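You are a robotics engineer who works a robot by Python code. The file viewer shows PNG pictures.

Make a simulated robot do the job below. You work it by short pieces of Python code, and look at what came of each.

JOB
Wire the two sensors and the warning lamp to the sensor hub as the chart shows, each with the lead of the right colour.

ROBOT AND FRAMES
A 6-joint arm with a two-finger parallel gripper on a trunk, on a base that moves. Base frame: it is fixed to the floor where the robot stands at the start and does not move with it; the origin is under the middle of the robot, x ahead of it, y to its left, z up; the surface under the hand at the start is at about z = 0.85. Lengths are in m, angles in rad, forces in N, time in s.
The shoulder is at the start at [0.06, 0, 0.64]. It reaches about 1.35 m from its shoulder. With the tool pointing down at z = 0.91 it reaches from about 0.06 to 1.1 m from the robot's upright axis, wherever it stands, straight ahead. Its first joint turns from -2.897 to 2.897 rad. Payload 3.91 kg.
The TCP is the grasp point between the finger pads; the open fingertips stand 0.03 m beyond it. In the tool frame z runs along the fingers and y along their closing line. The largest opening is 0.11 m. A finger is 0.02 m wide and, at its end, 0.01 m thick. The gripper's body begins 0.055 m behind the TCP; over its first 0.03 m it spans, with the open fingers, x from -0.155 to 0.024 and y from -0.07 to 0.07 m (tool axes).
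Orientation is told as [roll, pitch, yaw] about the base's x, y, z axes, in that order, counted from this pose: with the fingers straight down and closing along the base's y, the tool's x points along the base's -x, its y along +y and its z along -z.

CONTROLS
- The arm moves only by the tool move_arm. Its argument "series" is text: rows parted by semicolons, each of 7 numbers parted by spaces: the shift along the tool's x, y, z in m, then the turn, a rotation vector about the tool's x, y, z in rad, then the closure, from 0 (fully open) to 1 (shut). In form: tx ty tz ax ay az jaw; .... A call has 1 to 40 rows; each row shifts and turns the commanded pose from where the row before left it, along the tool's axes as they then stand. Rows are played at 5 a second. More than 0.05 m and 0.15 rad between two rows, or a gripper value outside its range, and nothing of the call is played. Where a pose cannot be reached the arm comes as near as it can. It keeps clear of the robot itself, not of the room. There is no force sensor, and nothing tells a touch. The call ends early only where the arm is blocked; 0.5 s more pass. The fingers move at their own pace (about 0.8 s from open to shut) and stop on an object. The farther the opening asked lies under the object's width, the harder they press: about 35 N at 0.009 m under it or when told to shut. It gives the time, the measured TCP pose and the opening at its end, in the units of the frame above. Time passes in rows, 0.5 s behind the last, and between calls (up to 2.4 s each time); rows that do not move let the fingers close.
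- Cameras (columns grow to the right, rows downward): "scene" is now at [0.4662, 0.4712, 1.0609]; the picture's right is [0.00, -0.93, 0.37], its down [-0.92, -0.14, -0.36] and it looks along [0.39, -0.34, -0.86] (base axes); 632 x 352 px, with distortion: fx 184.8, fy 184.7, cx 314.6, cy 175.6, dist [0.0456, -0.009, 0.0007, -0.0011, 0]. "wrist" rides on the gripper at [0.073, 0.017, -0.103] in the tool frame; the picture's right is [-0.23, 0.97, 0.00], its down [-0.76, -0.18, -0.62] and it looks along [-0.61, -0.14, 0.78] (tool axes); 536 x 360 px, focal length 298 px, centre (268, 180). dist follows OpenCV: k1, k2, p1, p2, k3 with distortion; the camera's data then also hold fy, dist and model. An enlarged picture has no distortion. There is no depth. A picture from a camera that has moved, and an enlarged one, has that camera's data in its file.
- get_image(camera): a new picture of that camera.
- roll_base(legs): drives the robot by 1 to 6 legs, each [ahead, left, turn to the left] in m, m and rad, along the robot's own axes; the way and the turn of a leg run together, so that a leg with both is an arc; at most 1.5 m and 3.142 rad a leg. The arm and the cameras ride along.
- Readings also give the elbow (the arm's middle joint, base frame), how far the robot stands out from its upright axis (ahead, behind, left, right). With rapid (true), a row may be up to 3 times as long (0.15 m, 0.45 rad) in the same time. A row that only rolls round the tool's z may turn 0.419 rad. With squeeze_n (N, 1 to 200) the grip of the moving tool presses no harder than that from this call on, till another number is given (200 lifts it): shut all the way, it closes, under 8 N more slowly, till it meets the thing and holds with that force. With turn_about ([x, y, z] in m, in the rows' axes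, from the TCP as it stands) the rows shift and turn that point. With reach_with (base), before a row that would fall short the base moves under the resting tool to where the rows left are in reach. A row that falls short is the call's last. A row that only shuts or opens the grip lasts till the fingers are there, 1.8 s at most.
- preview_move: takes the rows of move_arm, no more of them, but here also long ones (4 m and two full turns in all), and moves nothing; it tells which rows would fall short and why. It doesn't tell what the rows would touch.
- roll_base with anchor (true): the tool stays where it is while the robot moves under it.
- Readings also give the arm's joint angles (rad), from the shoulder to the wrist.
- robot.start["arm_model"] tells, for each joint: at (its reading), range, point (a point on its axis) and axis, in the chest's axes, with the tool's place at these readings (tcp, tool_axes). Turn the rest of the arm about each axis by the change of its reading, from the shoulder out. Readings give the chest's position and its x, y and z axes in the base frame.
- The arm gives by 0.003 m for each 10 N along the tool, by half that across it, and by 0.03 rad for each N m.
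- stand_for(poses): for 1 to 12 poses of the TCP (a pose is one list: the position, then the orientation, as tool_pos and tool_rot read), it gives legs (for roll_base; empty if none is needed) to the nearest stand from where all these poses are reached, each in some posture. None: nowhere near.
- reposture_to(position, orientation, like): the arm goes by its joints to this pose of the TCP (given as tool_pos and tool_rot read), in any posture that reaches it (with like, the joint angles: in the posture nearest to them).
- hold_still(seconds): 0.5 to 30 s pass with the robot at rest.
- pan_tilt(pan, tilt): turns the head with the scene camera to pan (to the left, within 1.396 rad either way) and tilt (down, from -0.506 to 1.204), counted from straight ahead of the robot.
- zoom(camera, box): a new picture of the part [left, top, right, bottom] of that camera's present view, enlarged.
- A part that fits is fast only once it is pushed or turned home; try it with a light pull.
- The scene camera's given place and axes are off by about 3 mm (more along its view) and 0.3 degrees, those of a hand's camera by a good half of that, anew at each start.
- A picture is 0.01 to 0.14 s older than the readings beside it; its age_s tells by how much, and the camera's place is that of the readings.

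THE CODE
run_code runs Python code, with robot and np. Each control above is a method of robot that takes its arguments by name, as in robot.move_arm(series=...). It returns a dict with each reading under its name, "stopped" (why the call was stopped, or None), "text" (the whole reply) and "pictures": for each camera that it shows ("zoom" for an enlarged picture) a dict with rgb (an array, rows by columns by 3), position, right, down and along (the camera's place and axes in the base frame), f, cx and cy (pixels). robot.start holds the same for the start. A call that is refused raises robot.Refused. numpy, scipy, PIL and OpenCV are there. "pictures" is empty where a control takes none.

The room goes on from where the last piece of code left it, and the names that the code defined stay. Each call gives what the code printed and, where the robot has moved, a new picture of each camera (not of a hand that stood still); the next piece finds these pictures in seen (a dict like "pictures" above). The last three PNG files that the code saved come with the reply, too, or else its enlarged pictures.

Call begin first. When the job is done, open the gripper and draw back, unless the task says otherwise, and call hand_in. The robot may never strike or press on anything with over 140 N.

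Request:
begin()

```text
The code runs in /workdir/runs/start0.
clock: 0.0
tool_pos: [0.3237, 0.4988, 0.9989]
tool_rot: [-0.001, 0.002, -0.001]
grip_width: 0.1101
joint angles: [-1.087, -0.056, 0.0, 1.765, 0.0, 1.433, 1.087]
elbow: [0.063, 0.0099, 1.2341]
robot x, y, heading: [0.0009, -0.0012, -0.0]
stands out: [0.48, 0.305, 0.568, 0.305]
chest position: [0.0605, 0.0019, 0.6392]
chest axes: [[1.0, 0.0, -0.0018], [0.0, 1.0, -0.0016], [0.0018, 0.0016, 1.0]]
head pan, tilt: [-0.38, -0.401]
at 0 s; pictures: scene, wrist
```

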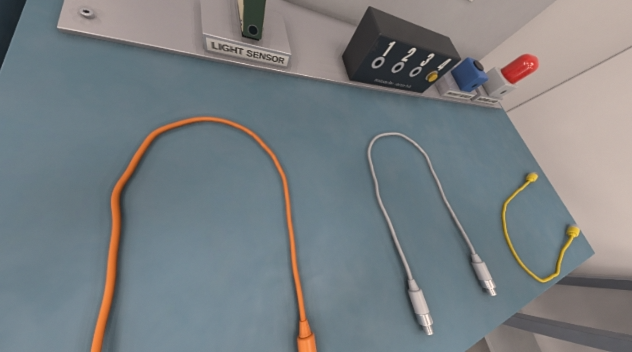

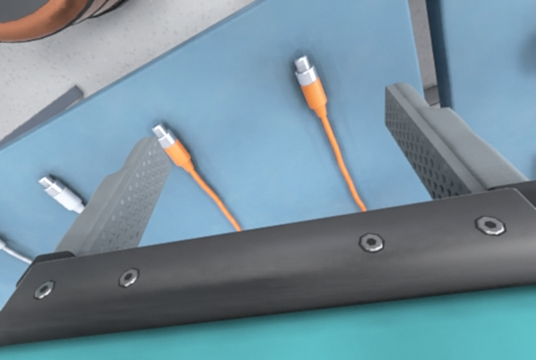

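```python
def show(d, ind=0):
    for k,v in d.items():
        if isinstance(v,dict):
            print(' '*ind+k); show(v,ind+2)
        elif isinstance(v,np.ndarray) and v.size>30:
            print(' '*ind+k, v.shape)
        else: print(' '*ind+k, v)
show(robot.start)
print([m for m in dir(robot) if not m.startswith('_')])
```

```text
stopped None
text clock: 0.0
tool_pos: [0.3237, 0.4988, 0.9989]
tool_rot: [-0.001, 0.002, -0.001]
grip_width: 0.1101
joint angles: [-1.087, -0.056, 0.0, 1.765, 0.0, 1.433, 1.087]
elbow: [0.063, 0.0099, 1.2341]
robot x, y, heading: [0.0009, -0.0012, -0.0]
stands out: [0.48, 0.305, 0.568, 0.305]
chest position: [0.0605, 0.0019, 0.6392]
chest axes: [[1.0, 0.0, -0.0018], [0.0, 1.0, -0.0016], [0.0018, 0.0016, 1.0]]
head pan, tilt: [-0.38, -0.401]
clock 0.0
tool_pos [0.3237, 0.4988, 0.9989]
tool_rot [-0.001, 0.002, -0.001]
grip_width 0.1101
joint angles [-1.087, -0.056, 0.0, 1.765, 0.0, 1.433, 1.087]
elbow [0.063, 0.0099, 1.2341]
robot x, y, heading [0.0009, -0.0012, -0.0]
stands out [0.48, 0.305, 0.568, 0.305]
chest position [0.0605, 0.0019, 0.6392]
chest axes [[1.0, 0.0, -0.0018], [0.0, 1.0, -0.0016], [0.0018, 0.0016, 1.0]]
head pan, tilt [-0.38, -0.401]
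pictures
  scene
    position [0.4662 0.4712 1.0609]
    right [ 2.000e-04 -9.282e-01  3.722e-01]
    down [-0.9212 -0.1449 -0.361 ]
    along [ 0.389  -0.3428 -0.8551]
    f 184.8
    cx 314.6
    cy 175.6
    fy 184.7
    dist [ 0.0456 -0.009   0.0007 -0.0011  0.    ]
    model radial
    age_s 0.045
    rgb (352, 632, 3)
  wrist
    position [0.2508 0.5167 1.1027]
    right [ 2.284e-01  9.736e-01 -6.000e-04]
    down [ 0.7616 -0.1783  0.623 ]
    along [ 0.6065 -0.1428 -0.7822]
    f 298.3
    cx 268.0
    cy 180.0
    age_s 0.031
    rgb (360, 536, 3)
arm_model
  at [-1.08682, -0.05672, 0.0, 1.764, 0.0, 1.43239, 1.08699]
  range [[-2.86234, 2.86234], [-1.46608, 2.05949], [0.0, 0.0], [0.03491, 2.56563], [-2.86234, 2.86234], [-2.00713, 2.00713], [-3.00197, 3.00197]]
  point [[-0.0009, -0.0008, -0.1494], [-0.0011, -0.001, 0.0006], [-0.0062, -0.0102, 0.1782], [0.0036, 0.0092, 0.5951], [0.0873, 0.1683, 0.6175], [0.2589, 0.4946, 0.5676], [0.2591, 0.4949, 0.4976]]
  axis [[0.0018, 0.0016, -1.0], [-0.8851, 0.4653, -0.0008], [0.0, 0.0, 0.0], [-0.8851, 0.4653, -0.0008], [0.4612, 0.8771, -0.134], [-0.8851, 0.4653, -0.0008], [0.0025, 0.0032, -1.0]]
  slides [False, False, False, False, False, False, False]
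  tcp [0.2594, 0.4953, 0.3627]
  tool_axes [[-1.0, 0.0002, -0.0025], [0.0002, 1.0, 0.0032], [0.0025, 0.0032, -1.0]]
['Refused', 'start']
at 0 s; pictures: none, as the robot has not moved
```

```python
from PIL import Image
import cv2
def save(p,name,s=1):
    im=p['rgb'] if isinstance(p,dict) else p
    im=Image.fromarray(np.asarray(im).astype(np.uint8))
    if s!=1: im=im.resize((int(im.width*s),int(im.height*s)),Image.LANCZOS)
    im.save(name)
r=robot.zoom(camera='scene',box=[330,0,560,130])
print(r['text']); show(r['pictures'])
save(r['pictures']['zoom'],'z1.png')
r=robot.get_image(camera='scene')
save(r['pictures']['scene'],'s.png',2)
```

```text
2.77 times; it has an f, cx and cy of its own
zoom
  position [0.4662 0.4712 1.0609]
  right [ 2.000e-04 -9.282e-01  3.722e-01]
  down [-0.9212 -0.1449 -0.361 ]
  along [ 0.389  -0.3428 -0.8551]
  f 511.7
  cx -29.7
  cy 472.0
  age_s 0.045
  rgb (351, 632, 3)
at 0 s; pictures: z1.png, s.png
```

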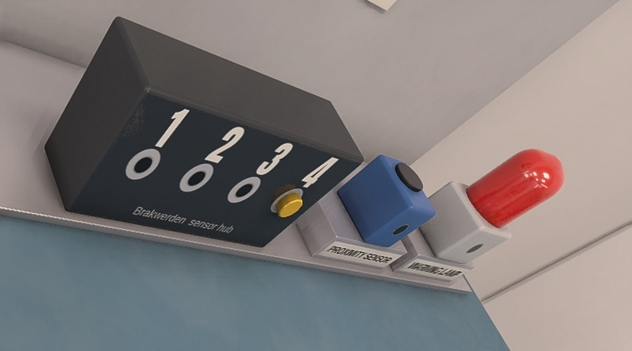

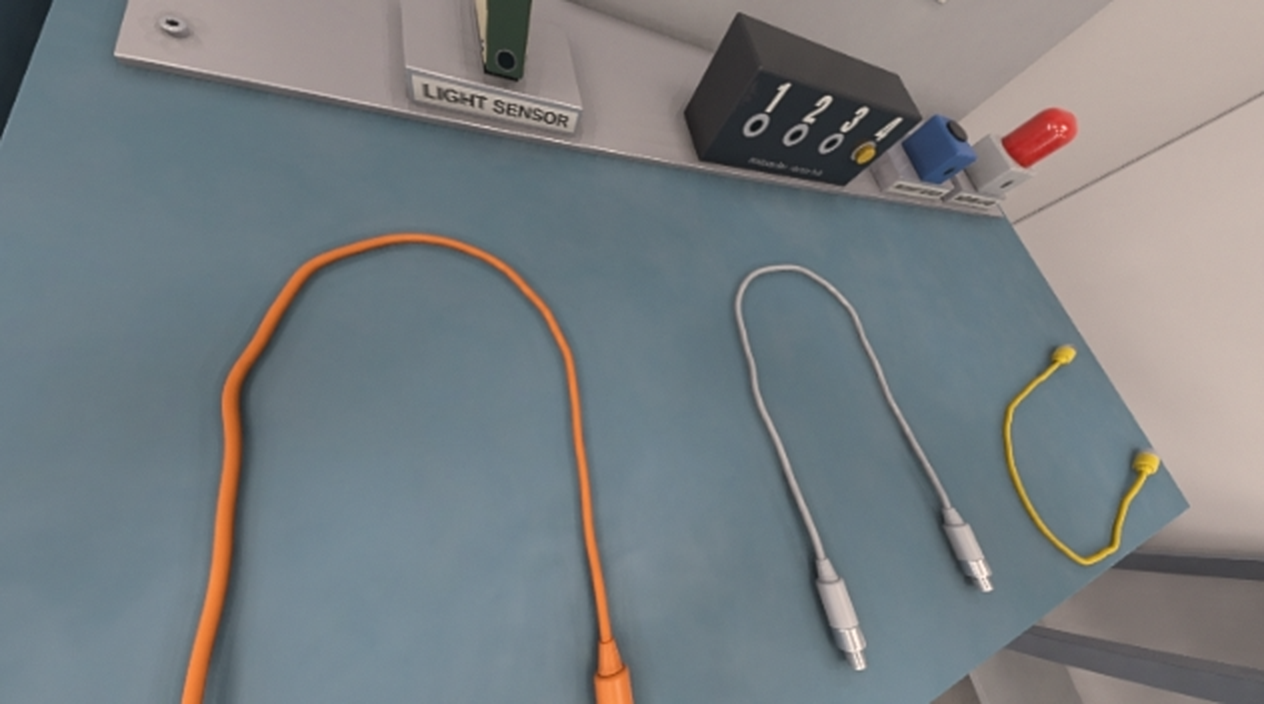

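```python
r=robot.move_arm(series="0 0 -0.05 0 0 0 0;0 0 -0.05 0 0 0 0;0 0 -0.05 0 0 0 0")
print(r['text']); show(r['pictures'])
```

```text
clock: 1.9
tool_pos: [0.3219, 0.4982, 1.1504]
tool_rot: [-0.001, 0.002, -0.001]
grip_width: 0.1101
joint angles: [-1.089, -0.035, 0.0, 1.466, 0.0, 1.71, 1.089]
elbow: [0.0722, 0.0221, 1.2371]
joints allow a turn about the tool's z of: [1.92, -4.014]
robot x, y, heading: [0.0009, -0.0012, -0.0]
stands out: [0.479, 0.305, 0.568, 0.305]
chest position: [0.0605, 0.0019, 0.6392]
chest axes: [[1.0, 0.0, -0.0018], [0.0, 1.0, -0.0016], [0.0018, 0.0016, 1.0]]
head pan, tilt: [-0.38, -0.401]
at 2 s; pictures: scene, wrist
```

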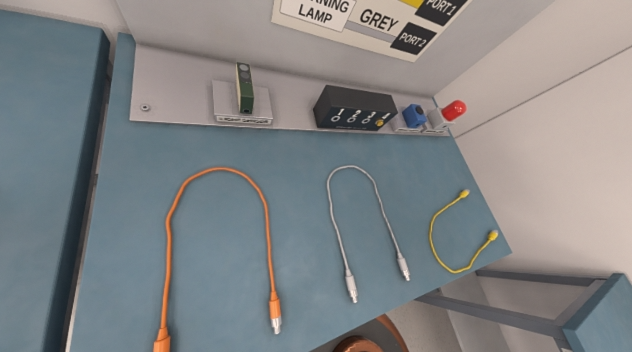

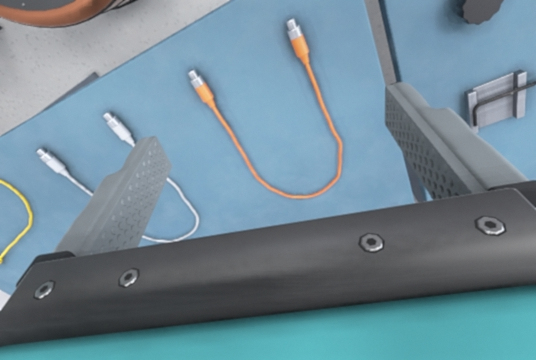

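```python
show(seen)
r=robot.pan_tilt(pan=-0.3,tilt=-0.506)
print(r['text']); show(r['pictures'])
r=robot.move_arm(series="0 0 -0.05 0 0 0 0;0 0 -0.05 0 0 0 0;0 -0.05 -0.02 0 0 0 0;0 -0.05 0 0 0 0 0")
print(r['text']); show(r['pictures'])
save(r['pictures']['scene'],'s.png',2)
```

```text
scene
  position [0.4652 0.4712 1.2115]
  right [ 5.000e-04 -9.279e-01  3.729e-01]
  down [-0.9215 -0.1452 -0.3601]
  along [ 0.3883 -0.3435 -0.8551]
  f 184.8
  cx 314.6
  cy 175.6
  fy 184.7
  dist [ 0.0456 -0.009   0.0007 -0.0011  0.    ]
  model radial
  age_s 0.018
  rgb (352, 632, 3)
wrist
  position [0.2506 0.5172 1.2532]
  right [ 0.2276  0.9738 -0.0034]
  down [ 0.7624 -0.176   0.6226]
  along [ 0.6057 -0.1443 -0.7825]
  f 298.3
  cx 268.0
  cy 180.0
  age_s 0.038
  rgb (360, 536, 3)
clock: 3.0
tool_pos: [0.3219, 0.4983, 1.1503]
tool_rot: [-0.002, 0.002, -0.001]
grip_width: 0.1101
joint angles: [-1.089, -0.035, 0.0, 1.466, 0.0, 1.71, 1.089]
elbow: [0.0722, 0.0221, 1.2371]
robot x, y, heading: [0.0009, -0.0012, -0.0]
stands out: [0.485, 0.305, 0.569, 0.305]
chest position: [0.0606, 0.002, 0.6392]
chest axes: [[1.0, 0.0, -0.0018], [0.0, 1.0, -0.0016], [0.0018, 0.0016, 1.0]]
head pan, tilt: [-0.3, -0.501]
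Traceback (most recent call last):
  File "code4", line 5, in <module>
    r=robot.move_arm(series="0 0 -0.05 0 0 0 0;0 0 -0.05 0 0 0 0;0 -0.05 -0.02 0 0 0 0;0 -0.05 0 0 0 0 0")
Refused: row 3 steps farther than a row can; nothing moved
at 3 s; pictures: scene, wrist
```

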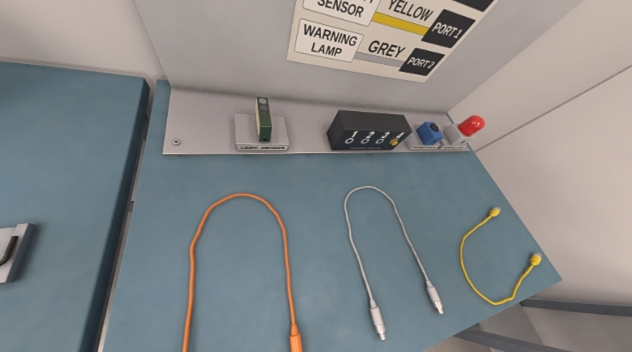

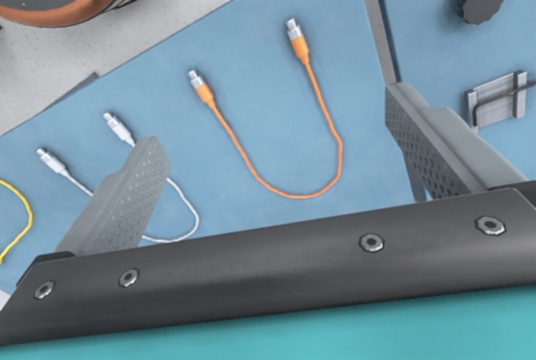

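```python
from scipy.spatial.transform import Rotation as Rot
R0=np.diag([-1.,1,-1])
def rpy2R(rpy): return Rot.from_euler('xyz',rpy).as_matrix()@R0
def R2rpy(R): return Rot.from_matrix(R@R0.T).as_euler('xyz')
ST={'last':None,'jaw':0.0}
def upd(r):
    if 'tool_pos' in r: ST['last']=r
    return r
def cur():
    r=ST['last']; return np.array(r['tool_pos']), rpy2R(r['tool_rot'])
def rows_to(p0,Ra,p1,Rb,jaw,step=0.045,astep=0.13):
    d=np.array(p1)-p0; rv=Rot.from_matrix(Ra.T@Rb).as_rotvec()
    n=int(max(1,np.ceil(np.linalg.norm(d)/step),np.ceil(np.linalg.norm(rv)/astep)))
    rows=[];R=Ra.copy(); dR=Rot.from_rotvec(rv/n).as_matrix()
    for i in range(n):
        t=R.T@(d/n); rows.append([*t,*(rv/n),jaw]); R=R@dR
    return rows
def fmt(rows): return ';'.join(' '.join('%.5f'%x for x in r) for r in rows)
def brief(r):
    print('t',r['clock'],'pos',r['tool_pos'],'rot',r['tool_rot'],'grip',r['grip_width'],'q',r['joint angles'],'stopped',r['stopped'])
def goto(p=None,R=None,jaw=None,step=0.045,astep=0.13,quiet=False,**kw):
    p0,Ra=cur()
    if p is None: p=p0
    if R is None: R=Ra
    R=np.array(R)
    if R.shape==(3,): R=rpy2R(R)
    if jaw is None: jaw=ST['jaw']
    ST['jaw']=jaw
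    rows=rows_to(p0,Ra,p,R,jaw,step,astep)
    for i in range(0,len(rows),40):
        r=upd(robot.move_arm(series=fmt(rows[i:i+40]),**kw))
        if r['stopped']: break
    if not quiet: brief(r)
    return r
def ray(pic,u,v):
    fx=pic['f']; fy=pic.get('fy',fx)
    if 'dist' in pic and pic['dist'] is not None:
        K=np.array([[fx,0,pic['cx']],[0,fy,pic['cy']],[0,0,1.]])
        x,y=cv2.undistortPointsIter(np.array([[[u,v]]],float),K,np.array(pic['dist'],float),None,None,(3,100,1e-10))[0,0]
    else: x,y=(u-pic['cx'])/fx,(v-pic['cy'])/fy
    d=np.array(pic['along'])+x*np.array(pic['right'])+y*np.array(pic['down'])
    return np.array(pic['position']),d/np.linalg.norm(d)
def onz(pic,u,v,z):
    o,d=ray(pic,u,v); return o+d*(z-o[2])/d[2]
def proj(pic,P):
    P=np.atleast_2d(P)-np.array(pic['position'])
    M=np.array([pic['right'],pic['down'],pic['along']]); c=P@M.T
    x,y=c[:,0]/c[:,2],c[:,1]/c[:,2]
    if 'dist' in pic and pic['dist'] is not None:
        k1,k2,p1,p2,k3=pic['dist']; r2=x*x+y*y; s=1+k1*r2+k2*r2**2+k3*r2**3
        x,y=x*s+2*p1*x*y+p2*(r2+2*x*x), y*s+p1*(r2+2*y*y)+2*p2*x*y
    return np.stack([pic['f']*x+pic['cx'],pic.get('fy',pic['f'])*y+pic['cy']],1)
def tri(obs):
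    A=np.zeros((3,3));b=np.zeros(3);L=[]
    for pic,u,v in obs:
        o,d=ray(pic,u,v); M=np.eye(3)-np.outer(d,d); A+=M;b+=M@o;L.append((o,M))
    P=np.linalg.solve(A,b)
    return P,[float(np.linalg.norm(M@(P-o))) for o,M in L]
np.set_printoptions(precision=4,suppress=True)
upd(r)
V={}
V['a']=dict(seen)
r=goto([0.33,0.35,1.33],[0,0,0])
V['b']=r['pictures']; save(r['pictures']['scene'],'s.png',2)
print(r['text'])
```

```text
t 4.6 pos [0.33, 0.367, 1.3078] rot [0.008, -0.005, -0.002] grip 0.1101 q [-0.939, -0.115, 0.0, 1.234, 0.0, 2.011, 0.941] stopped None
Traceback (most recent call last):
  File "code5", line 65, in <module>
    V['b']=r['pictures']; save(r['pictures']['scene'],'s.png',2)
                               ~~~~~~~~~~~~~^^^^^^^^^
KeyError: 'scene'
at 5 s; pictures: scene, wrist
```

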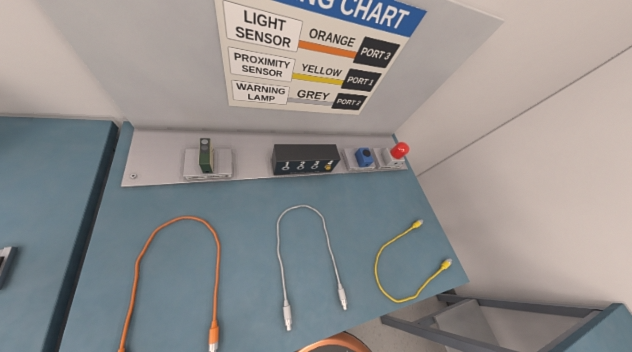

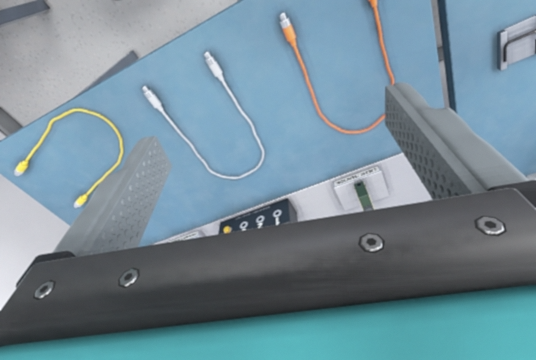

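```python
print(r['text'])
V['b']=dict(seen)
def zoom(cam,box,name=None):
    r=robot.zoom(camera=cam,box=[float(b) for b in box]); p=r['pictures']['zoom']
    if name: save(p,name)
    return p
def snap(cam='scene'):
    return robot.get_image(camera=cam)['pictures'][cam]
z1=zoom('scene',[200,0,440,130],'z1.png')
z2=zoom('scene',[260,125,420,195],'z2.png')
z3=zoom('scene',[330,200,480,315],'z3.png')
```

```text
clock: 4.6
tool_pos: [0.33, 0.367, 1.3078]
tool_rot: [0.008, -0.005, -0.002]
grip_width: 0.1101
joint angles: [-0.939, -0.115, 0.0, 1.234, 0.0, 2.011, 0.941]
elbow: [0.0486, -0.0163, 1.2357]
out of reach, approached as far as the arm can: row 6 (row 6: joint 5 at its end (1 is at the shoulder); short by 0.027 m and 0.0 rad)
joints allow a turn about the tool's z of: [1.396, -3.142]
robot x, y, heading: [0.0009, -0.0012, -0.0]
stands out: [0.492, 0.305, 0.436, 0.305]
chest position: [0.0605, 0.0017, 0.6392]
chest axes: [[1.0, 0.0, -0.0018], [0.0, 1.0, -0.0011], [0.0018, 0.0011, 1.0]]
head pan, tilt: [-0.298, -0.501]
at 5 s; pictures: z1.png, z2.png, z3.png
```

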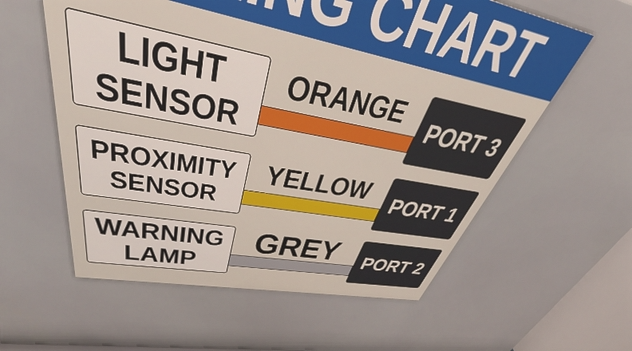

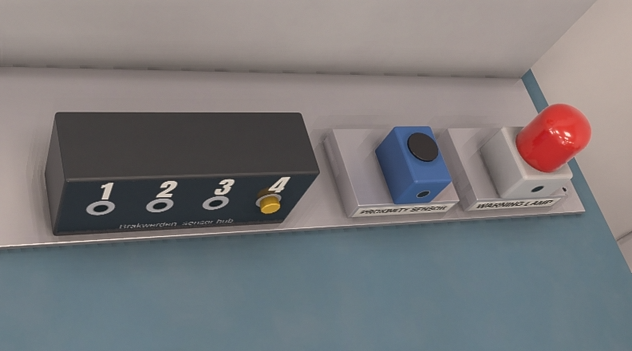

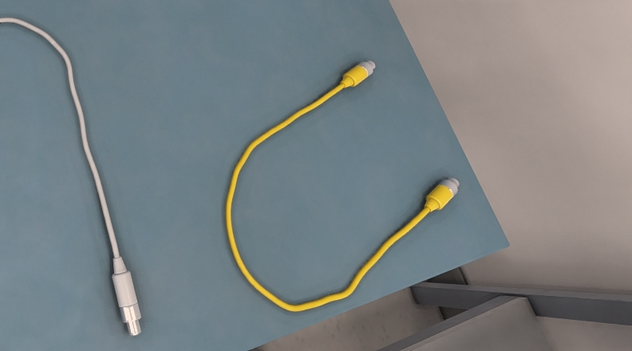

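```python
S0=robot.start['pictures']['scene']; Sa=V['a']['scene']; Sb=V['b']['scene']
print(Sa['position'],Sb['position'])
print('corner',tri([(S0,594.5,253),(Sa,562,281),(Sb,468,281)]))
print('screw',tri([(S0,87,12),(Sa,177,142),(Sb,134,176)]))
print('p1',tri([(S0,378,62.5),(Sa,350,141),(z2,100,208)]))
print('p2',tri([(S0,398,67.5),(Sa,366,141),(z2,160,205)]))
print('p3',tri([(S0,415.5,72),(Sa,381,141),(z2,216,203)]))
print('light',tri([(S0,253,30),(Sa,265,136),(Sb,206,167)]))
print('prox',tri([(S0,474,83),(z2,423,194)]))
print('lamp',tri([(S0,504,91),(z2,538,189)]))
for n,(u,v) in dict(o1=(213,350),g1=(288,330),g1b=(286,304),g2=(344,310),g2b=(340,286),y1=(422,220),y1b=(413,227),y2=(451,261),y2b=(440,269),ytop=(377,260),otop=(185,217),gtop=(303,206),plateL=(121,186),plateR=(407,170),tl=(124,122),tr=(393,133)).items():
    print(n,onz(Sb,u,v,0.855))
```

```text
[0.4723 0.4788 1.2152] [0.4795 0.3459 1.3746]
corner (array([ 0.4767, -0.3237,  0.8491]), [0.00068975796505067, 0.002660747009494886, 0.001971543255241577])
screw (array([0.705 , 0.6475, 0.8585]), [4.044003662961934e-05, 0.0002005122470319005, 0.00018167038526493184])
p1 (array([0.7634, 0.2919, 0.9   ]), [0.0004437754646257714, 0.0012805645273189761, 0.0012723263202418793])
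p2 (array([0.7741, 0.2464, 0.8997]), [0.0006643404650329785, 0.0012973811610991304, 0.0013622243201624113])
p3 (array([0.7843, 0.2012, 0.8994]), [0.0010709052078596679, 0.0017519837684591454, 0.0012949484442446445])
light (array([0.7348, 0.4908, 0.8923]), [0.0034894402303739247, 0.002092249092549326, 0.0054763475314659445])
prox (array([0.8292, 0.0127, 0.9   ]), [0.002321117870710323, 0.0023211178707101547])
lamp (array([ 0.8557, -0.1148,  0.9003]), [0.0005483005685140179, 0.0005483005685137986])
o1 [0.3661 0.3927 0.855 ]
g1 [0.3854 0.2502 0.855 ]
g1b [0.4311 0.2583 0.855 ]
g2 [0.4149 0.1144 0.855 ]
g2b [0.4642 0.121  0.855 ]
y1 [ 0.662  -0.2081  0.855 ]
y1b [ 0.634  -0.1612  0.855 ]
y2 [ 0.5339 -0.2756  0.855 ]
y2b [ 0.5095 -0.2207  0.855 ]
ytop [ 0.5276 -0.0009  0.855 ]
otop [0.614  0.5162 0.855 ]
gtop [0.669  0.2255 0.855 ]
plateL [0.6778 0.663  0.855 ]
plateR [ 0.8674 -0.2064  0.855 ]
tl [0.8622 0.7295 0.855 ]
tr [ 1.0605 -0.1862  0.855 ]
at 5 s; pictures: none, as the robot has not moved
```

```python
PHI=0.226
r=goto([0.32,0.22,1.08],[0,0,PHI])
r=upd(robot.pan_tilt(pan=0,tilt=0)); brief(r)
Sc=snap('scene'); Wc=snap('wrist'); save(Sc,'s.png',2)
def zoomat(cam,P,half,name=None,pic=None):
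    pic=pic or snap(cam)
    u,v=proj(pic,P)[0]; H,W=pic['rgb'].shape[:2]
    hw=half; hh=half*H/W
    u=min(max(u,hw),W-hw); v=min(max(v,hh),H-hh)
    return zoom(cam,[u-hw,v-hh,u+hw,v+hh],name)
zg1=zoomat('scene',[0.41,0.254,0.86],60,'z1.png',Sc)
zg2=zoomat('scene',[0.44,0.118,0.86],60,'z2.png',Sc)
print(Sc['position'],Sc['along'])
```

```text
t 7.2 pos [0.3199, 0.2184, 1.0803] rot [0.0, -0.003, 0.227] grip 0.1101 q [-0.702, -0.429, 0.0, 1.923, 0.0, 1.642, 0.473] stopped None
t 8.5 pos [0.3199, 0.2184, 1.0803] rot [0.0, -0.003, 0.227] grip 0.1101 q [-0.702, -0.429, 0.0, 1.923, 0.0, 1.642, 0.473] stopped None
[0.4265 0.2426 1.1209] [ 0.0028  0.001  -1.    ]
at 8 s; pictures: scene, wrist, s.png, z1.png, z2.png
```

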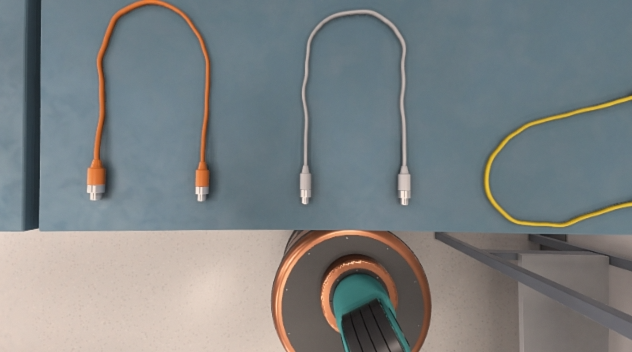

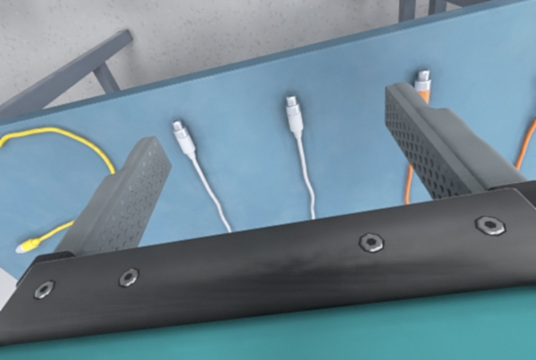

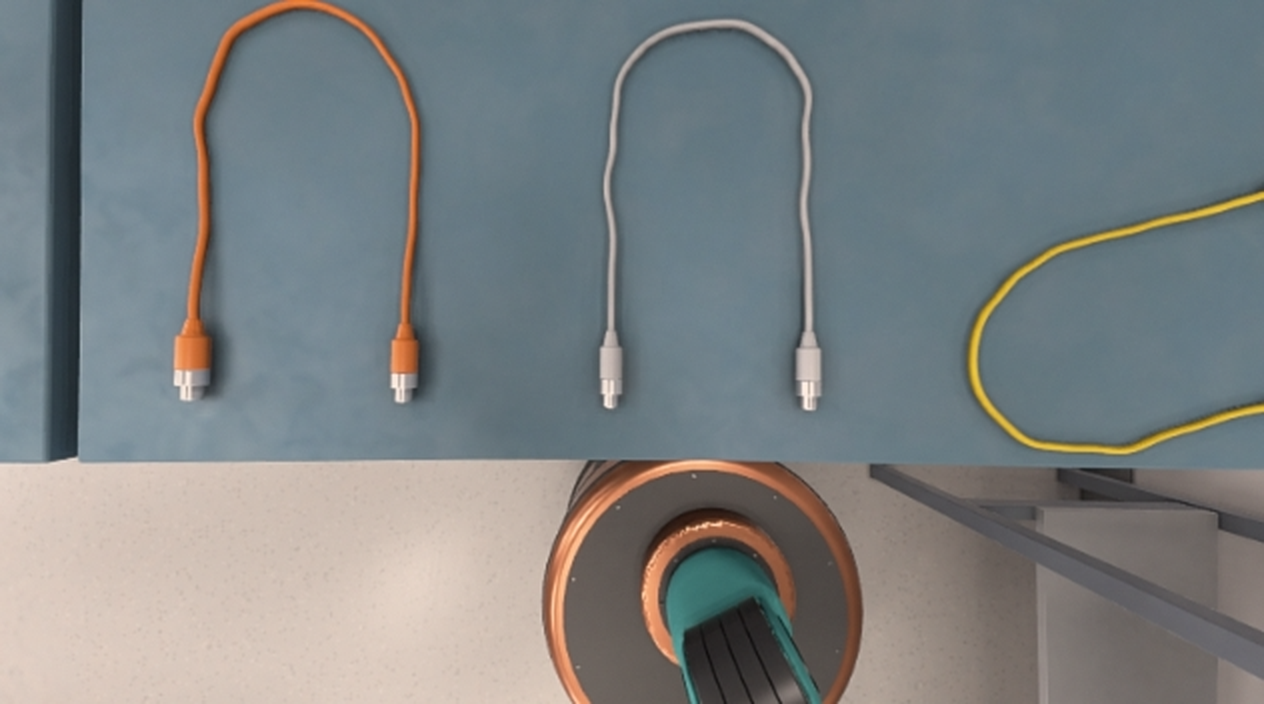

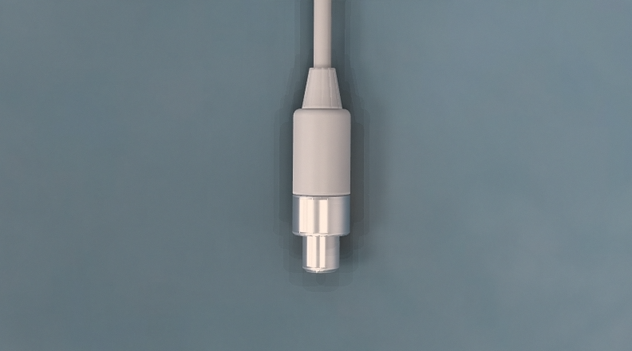

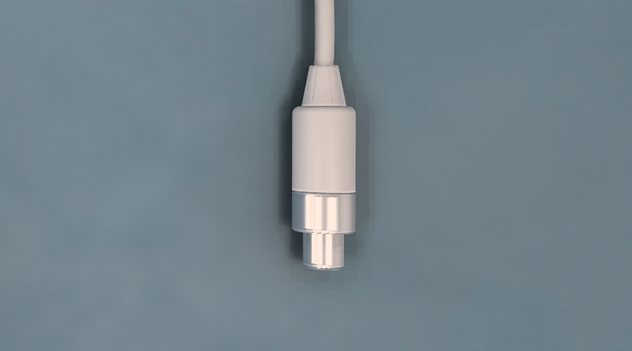

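```python
AM=robot.start['arm_model']
chest=np.array(robot.start['chest position']); CA=np.array(robot.start['chest axes']).T
def fk(q,pts=False):
    R=np.eye(3);t=np.zeros(3);P=[]
    for i in range(7):
        a=np.array(AM['axis'][i]); p=np.array(AM['point'][i]); P.append(chest+CA@(R@p+t))
        if np.linalg.norm(a)<0.5: continue
        Ri=Rot.from_rotvec(a/np.linalg.norm(a)*(q[i]-AM['at'][i])).as_matrix()
        t=t+R@(p-Ri@p); R=R@Ri
    pos=chest+CA@(R@np.array(AM['tcp'])+t); Rt=CA@R@np.array(AM['tool_axes']).T
    return (pos,Rt,np.array(P)) if pts else (pos,Rt)
from scipy.optimize import least_squares
def ik(p,R,q0):
    idx=[0,1,3,4,5,6]
    def f(x):
        q=np.zeros(7);q[idx]=x; pp,RR=fk(q)
        return np.r_[pp-p,0.3*Rot.from_matrix(RR.T@R).as_rotvec()]
    s=least_squares(f,np.array(q0)[idx]); q=np.zeros(7);q[idx]=s.x
    return q,s.cost
q=ST['last']['joint angles']; pp,RR=fk(q); print(pp,R2rpy(RR))
EX=np.array([np.cos(PHI),np.sin(PHI),0]);EY=np.array([-np.sin(PHI),np.cos(PHI),0]);EZ=np.array([0,0,1.])
for pit in (0.45,0.52,0.61,0.7):
    print('pitch',pit)
    for nm,p,yaw in [('oA',[0.36,0.55,0.88],PHI+np.pi),('oB',[0.39,0.40,0.88],PHI+np.pi),('gA',[0.42,0.256,0.88],PHI+np.pi),('gB',[0.45,0.12,0.88],PHI+np.pi),('gBup',[0.45,0.12,0.93],PHI+np.pi),('y1',[0.645,-0.18,0.88],-1.05),('y2',[0.52,-0.25,0.88],-1.15),('p2',[0.74,0.24,0.917],PHI),('lamp',[0.82,-0.12,0.917],PHI)]:
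        az=np.arctan2(p[1],p[0]-0.06)
        q,c=ik(np.array(p),rpy2R([0,-pit,yaw]),[-az,0,0,1.8,0,1.4,az-yaw]); print(nm,q,round(c,6))
print('lamp top',tri([(S0,534,59),(z2,570,122)]))
print('hub tfl',tri([(S0,381.5,35),(z2,66,178)]))
print('hub tbl',tri([(S0,370,6),(z2,57,113)]))
print('chart bl',tri([(Sa,287,59),(z1,75,276)]))
print('chart br',tri([(Sa,425,83),(z1,420,299)]))
```

```text
[0.318  0.2196 1.0812] [ 0.0026 -0.0048  0.229 ]
pitch 0.45
oA [-0.973   0.1938  0.      1.7341  0.2999  1.5548 -2.4515] 0.0
oB [-0.7873  0.0367  0.      1.9253  0.2335  1.5677 -2.6271] 0.0
gA [-0.5512 -0.0729  0.      2.0423  0.1394  1.601  -2.8426] 0.0
gB [-0.2835 -0.1202  0.      2.0886  0.0249  1.6224 -3.0885] 0.0
gBup [-0.2835 -0.1434  0.      2.016   0.0251  1.7181 -3.0861] 0.0
y1 [ 0.189  -0.0297  0.      1.9979 -0.4296  0.9148  1.0813] 0.0
y2 [ 0.38   -0.1901  0.      2.1525 -0.4017  0.8861  0.9802] 0.0
p2 [-0.3537  0.0879  0.      1.7963 -0.0766  0.8119  0.1678] 0.0
lamp [ 0.2059  0.1789  0.      1.6841  0.2385  0.8792 -0.5473] 0.0
pitch 0.52
oA [-0.9607  0.212   0.      1.7229  0.3397  1.6061 -2.4642] 0.0
oB [-0.7761  0.0578  0.      1.914   0.263   1.6219 -2.6388] 0.0
gA [-0.5437 -0.049   0.      2.0308  0.1563  1.6568 -2.8501] 0.0
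gB [-0.2821 -0.0949  0.      2.0769  0.0279  1.6786 -3.0899] 0.0
gBup [-0.2821 -0.1192  0.      2.0057  0.0283  1.7742 -3.0872] 0.0
y1 [ 0.1712 -0.0396  0.      2.0211 -0.5197  0.8798  1.158 ] 0.0
y2 [ 0.3603 -0.2022  0.      2.1757 -0.4904  0.8472  1.0587] 0.0
p2 [-0.3563  0.0699  0.      1.8299 -0.0974  0.7276  0.186 ] 0.0
lamp [ 0.2138  0.1624  0.      1.7176  0.2974  0.8059 -0.5968] 0.0
pitch 0.61
oA [-0.9459  0.2355  0.      1.7103  0.3893  1.6714 -2.4772] 0.0
oB [-0.7629  0.0847  0.      1.9014  0.2994  1.6906 -2.6508] 0.0
gA [-0.5348 -0.0188  0.      2.018   0.1771  1.7272 -2.8579] 0.0
gB [-0.2804 -0.0629  0.      2.064   0.0315  1.7495 -3.0914] 0.0
gBup [-0.2804 -0.0888  0.      1.9947  0.0322  1.8447 -3.0883] 0.0
y1 [ 0.1487 -0.0501  0.      2.0511 -0.6455  0.8432  1.2671] 0.0
y2 [ 0.335  -0.2155  0.      2.206  -0.6167  0.8052  1.1723] 0.0
p2 [-0.3596  0.0489  0.      1.8728 -0.1323  0.6181  0.2177] 0.0
lamp [ 0.2238  0.1433  0.      1.76    0.3896  0.7147 -0.6776] 0.0
pitch 0.7
oA [-0.9326  0.2588  0.      1.6999  0.4377  1.7357 -2.4866] 0.0
oB [-0.751   0.1114  0.      1.8911  0.3347  1.7581 -2.6599] 0.0
gA [-0.527   0.0109  0.      2.0076  0.1971  1.796  -2.8639] 0.0
gB [-0.2789 -0.0317  0.      2.0535  0.035   1.8188 -3.0925] 0.0
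gBup [-0.2789 -0.0592  0.      1.9861  0.0361  1.9136 -3.089 ] 0.0
y1 [ 0.1269 -0.0581  0.      2.0811 -0.7814  0.8177  1.3869] 0.0
y2 [ 0.3101 -0.2259  0.      2.2365 -0.756   0.7744  1.2993] 0.0
p2 [-0.3629  0.0304  0.      1.9149 -0.1821  0.5077  0.2644] 0.0
lamp [ 0.2335  0.1268  0.      1.8016  0.507   0.6289 -0.7841] 0.0
lamp top (array([ 0.8822, -0.1043,  0.9666]), [0.0003180937008723228, 0.0003180937008724025])
hub tfl (array([0.7596, 0.32  , 0.9379]), [0.002621115223075437, 0.0026211152230752963])
hub tbl (array([0.8139, 0.3329, 0.9392]), [0.000839683524209454, 0.0008396835242094667])
chart bl (array([0.8952, 0.4659, 0.9681]), [0.00025392553285045756, 0.0002539255328505513])
chart br (array([0.9885, 0.0555, 0.966 ]), [0.001663625352420574, 0.0016636253524205053])
at 8 s; pictures: none, as the robot has not moved
```

```python
PIT=0.52
RI=rpy2R([0,-PIT,PHI])
P={'p1':np.array([0.7634,0.2919,0.9]),'p2':np.array([0.7741,0.2464,0.9]),'p3':np.array([0.7843,0.2012,0.9]),
   'light':np.array([0.722,0.485,0.9]),'prox':np.array([0.8292,0.0127,0.9]),'lamp':np.array([0.8557,-0.1148,0.9])}
r=goto(P['p2']-0.2*EX+0.12*EZ,RI)
r=goto(P['p2']-0.16*EX+0.04*EZ,RI)
OBS=[]
Sd=snap('scene');Wd=snap('wrist')
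za=zoomat('scene',P['p2'],75,'z1.png',Sd)
zb=zoomat('wrist',P['p2'],90,'z2.png',Wd)
```

```text
t 10.2 pos [0.5793, 0.2018, 1.0219] rot [-0.003, -0.514, 0.235] grip 0.1101 q [-0.403, -0.236, 0.0, 1.939, -0.108, 0.932, 0.213] stopped None
t 11.3 pos [0.6185, 0.2107, 0.9383] rot [0.005, -0.522, 0.221] grip 0.1101 q [-0.389, -0.152, 0.0, 2.018, -0.115, 0.759, 0.232] stopped None
at 11 s; pictures: scene, wrist, z1.png, z2.png
```

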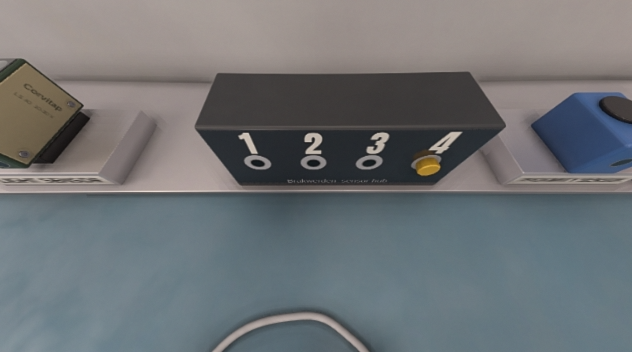

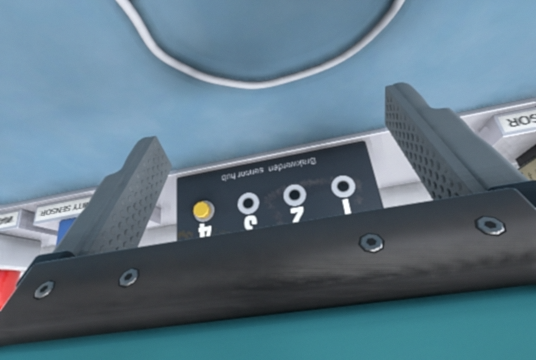

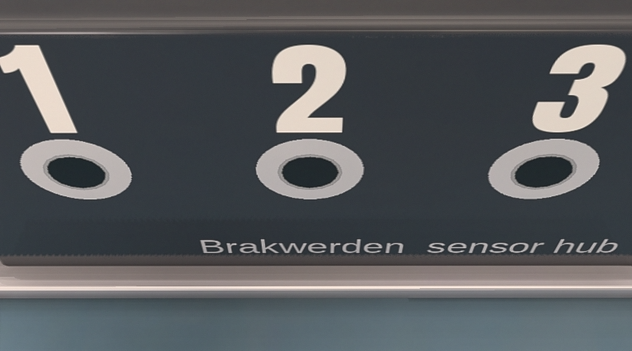

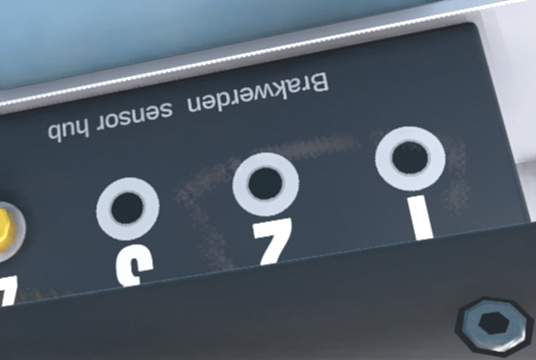

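```python
def camT(pic,r=None):
    r=r or ST['last']; p=np.array(r['tool_pos']);R=rpy2R(r['tool_rot'])
    M=np.array([pic['right'],pic['down'],pic['along']]).T
    return R.T@(np.array(pic['position'])-p), R.T@M
print(camT(Sd)); print(camT(Wd))
r=upd(robot.pan_tilt(pan=0,tilt=0.65)); print(r['text'])
Se=snap('scene'); print(camT(Se)); save(Se,'s.png',2)
r=goto(jaw=0.7)
```

```text
(array([-0.1096,  0.0006, -0.0402]), array([[ 0.0011,  1.    ,  0.0008],
       [-1.    ,  0.0011, -0.0013],
       [-0.0013, -0.0007,  1.    ]]))
(array([ 0.0718,  0.0178, -0.1045]), array([[-0.2292, -0.7614, -0.6064],
       [ 0.9734, -0.1793, -0.1427],
       [-0.0001, -0.6229,  0.7823]]))
clock: 12.6
tool_pos: [0.6187, 0.2106, 0.9382]
tool_rot: [0.005, -0.522, 0.221]
grip_width: 0.1101
joint angles: [-0.389, -0.152, 0.0, 2.018, -0.115, 0.759, 0.23]
elbow: [0.0189, -0.0185, 1.2311]
robot x, y, heading: [0.0009, -0.0012, -0.0]
stands out: [0.675, 0.305, 0.305, 0.305]
chest position: [0.0613, 0.0008, 0.64]
chest axes: [[1.0, 0.0, -0.0022], [0.0, 1.0, -0.0005], [0.0022, 0.0005, 1.0]]
head pan, tilt: [-0.002, 0.531]
cut short: leg 1
(array([-0.0607,  0.0006, -0.04  ]), array([[ 0.0012,  0.8627,  0.5058],
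       [-1.    ,  0.0017, -0.0004],
       [-0.0012, -0.5057,  0.8627]]))
t 13.4 pos [0.6183, 0.2116, 0.9377] rot [0.005, -0.52, 0.221] grip 0.0333 q [-0.389, -0.15, 0.0, 2.018, -0.113, 0.761, 0.23] stopped None
at 13 s; pictures: scene, wrist, s.png
```

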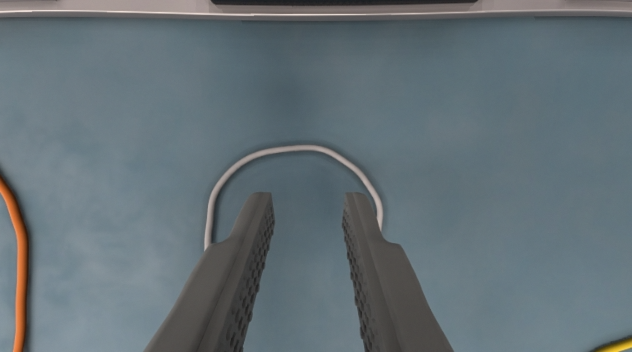

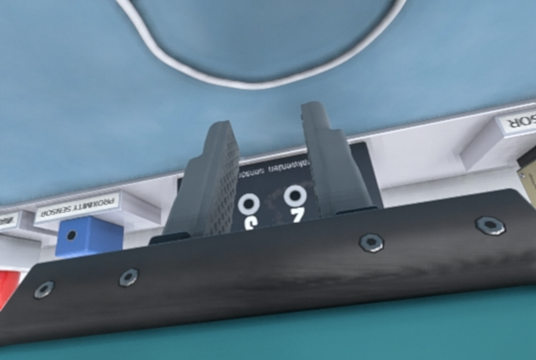

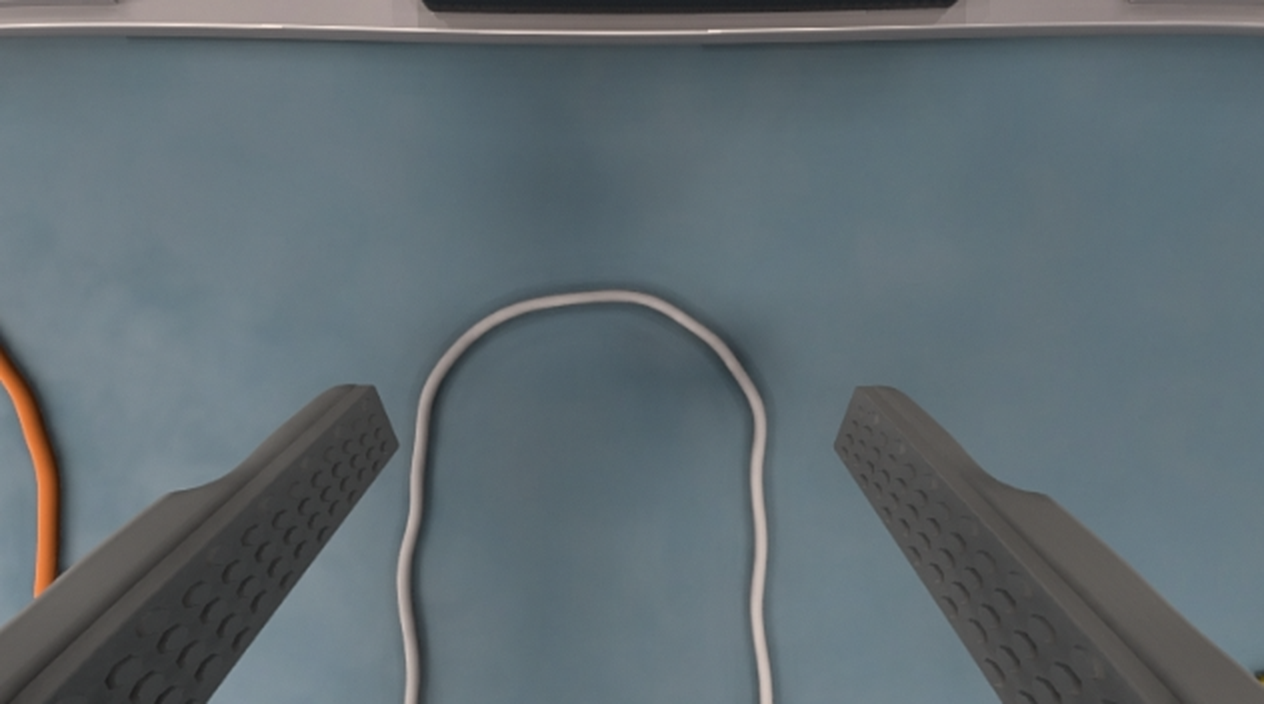

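```python
r=upd(robot.pan_tilt(pan=0,tilt=0.47)); print(r['head pan, tilt'])
r=goto(jaw=0.0,quiet=True)
VIEWS=[]
def view(names,half_s=53,half_w=45,saveas=None):
    r=ST['last']; S=snap('scene');W=snap('wrist')
    v={'r':r,'S':S,'W':W,'z':{}}
    for n in names:
        for cam,pic,half in (('scene',S,half_s),('wrist',W,half_w)):
            u,w=proj(pic,P[n])[0]; H_,W_=pic['rgb'].shape[:2]
            if (P[n]-pic['position'])@pic['along']>0 and 12<u<W_-12 and 10<w<H_-10:
                if cam=='wrist' and w>262-0.165*u-12: continue
                v['z'][(n,cam)]=zoomat(cam,P[n],half,None,pic)
    VIEWS.append(v); return v
def sheet(pics,name,cols=3,w=420):
    ims=[]
    for p in pics:
        im=Image.fromarray(np.asarray(p['rgb'] if isinstance(p,dict) else p).astype(np.uint8)); s=w/im.width
        ims.append(im.resize((w,int(im.height*s)),Image.LANCZOS))
    h=max(i.height for i in ims); rows=(len(ims)+cols-1)//cols
    out=Image.new('RGB',(w*cols,h*rows))
    for k,i in enumerate(ims): out.paste(i,((k%cols)*w,(k//cols)*h))
    out.save(name)
pics=[]
for n in ['light','p2','prox','lamp']:
    goto(P[n]-0.125*EX+0.05*EZ,RI)
    v=view([n] if n!='p2' else ['p1','p2','p3']); print(n,list(v['z'].keys()))
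    pics+= [v['S']]+[v['z'][k] for k in v['z'] if k[0]==n]
sheet(pics,'sh.png')
```

```text
[-0.002, 0.468]
t 17.3 pos [0.6011, 0.4563, 0.95] rot [0.003, -0.522, 0.221] grip 0.11 q [-0.778, 0.049, 0.0, 1.789, -0.349, 0.876, 0.726] stopped None
light [('light', 'scene'), ('light', 'wrist')]
t 19.0 pos [0.6527, 0.2196, 0.9501] rot [-0.003, -0.519, 0.225] grip 0.11 q [-0.38, -0.098, 0.0, 1.943, -0.112, 0.782, 0.213] stopped None
p2 [('p1', 'scene'), ('p1', 'wrist'), ('p2', 'scene'), ('p2', 'wrist'), ('p3', 'scene'), ('p3', 'wrist')]
t 20.6 pos [0.7067, -0.0179, 0.9492] rot [0.002, -0.52, 0.226] grip 0.11 q [0.073, -0.068, 0.0, 1.915, 0.206, 0.803, -0.405] stopped None
prox [('prox', 'scene'), ('prox', 'wrist')]
t 21.7 pos [0.7338, -0.1424, 0.951] rot [0.0, -0.52, 0.226] grip 0.11 q [0.281, 0.014, 0.0, 1.826, 0.323, 0.86, -0.663] stopped None
lamp [('lamp', 'scene'), ('lamp', 'wrist')]
at 22 s; pictures: scene, wrist, sh.png
```

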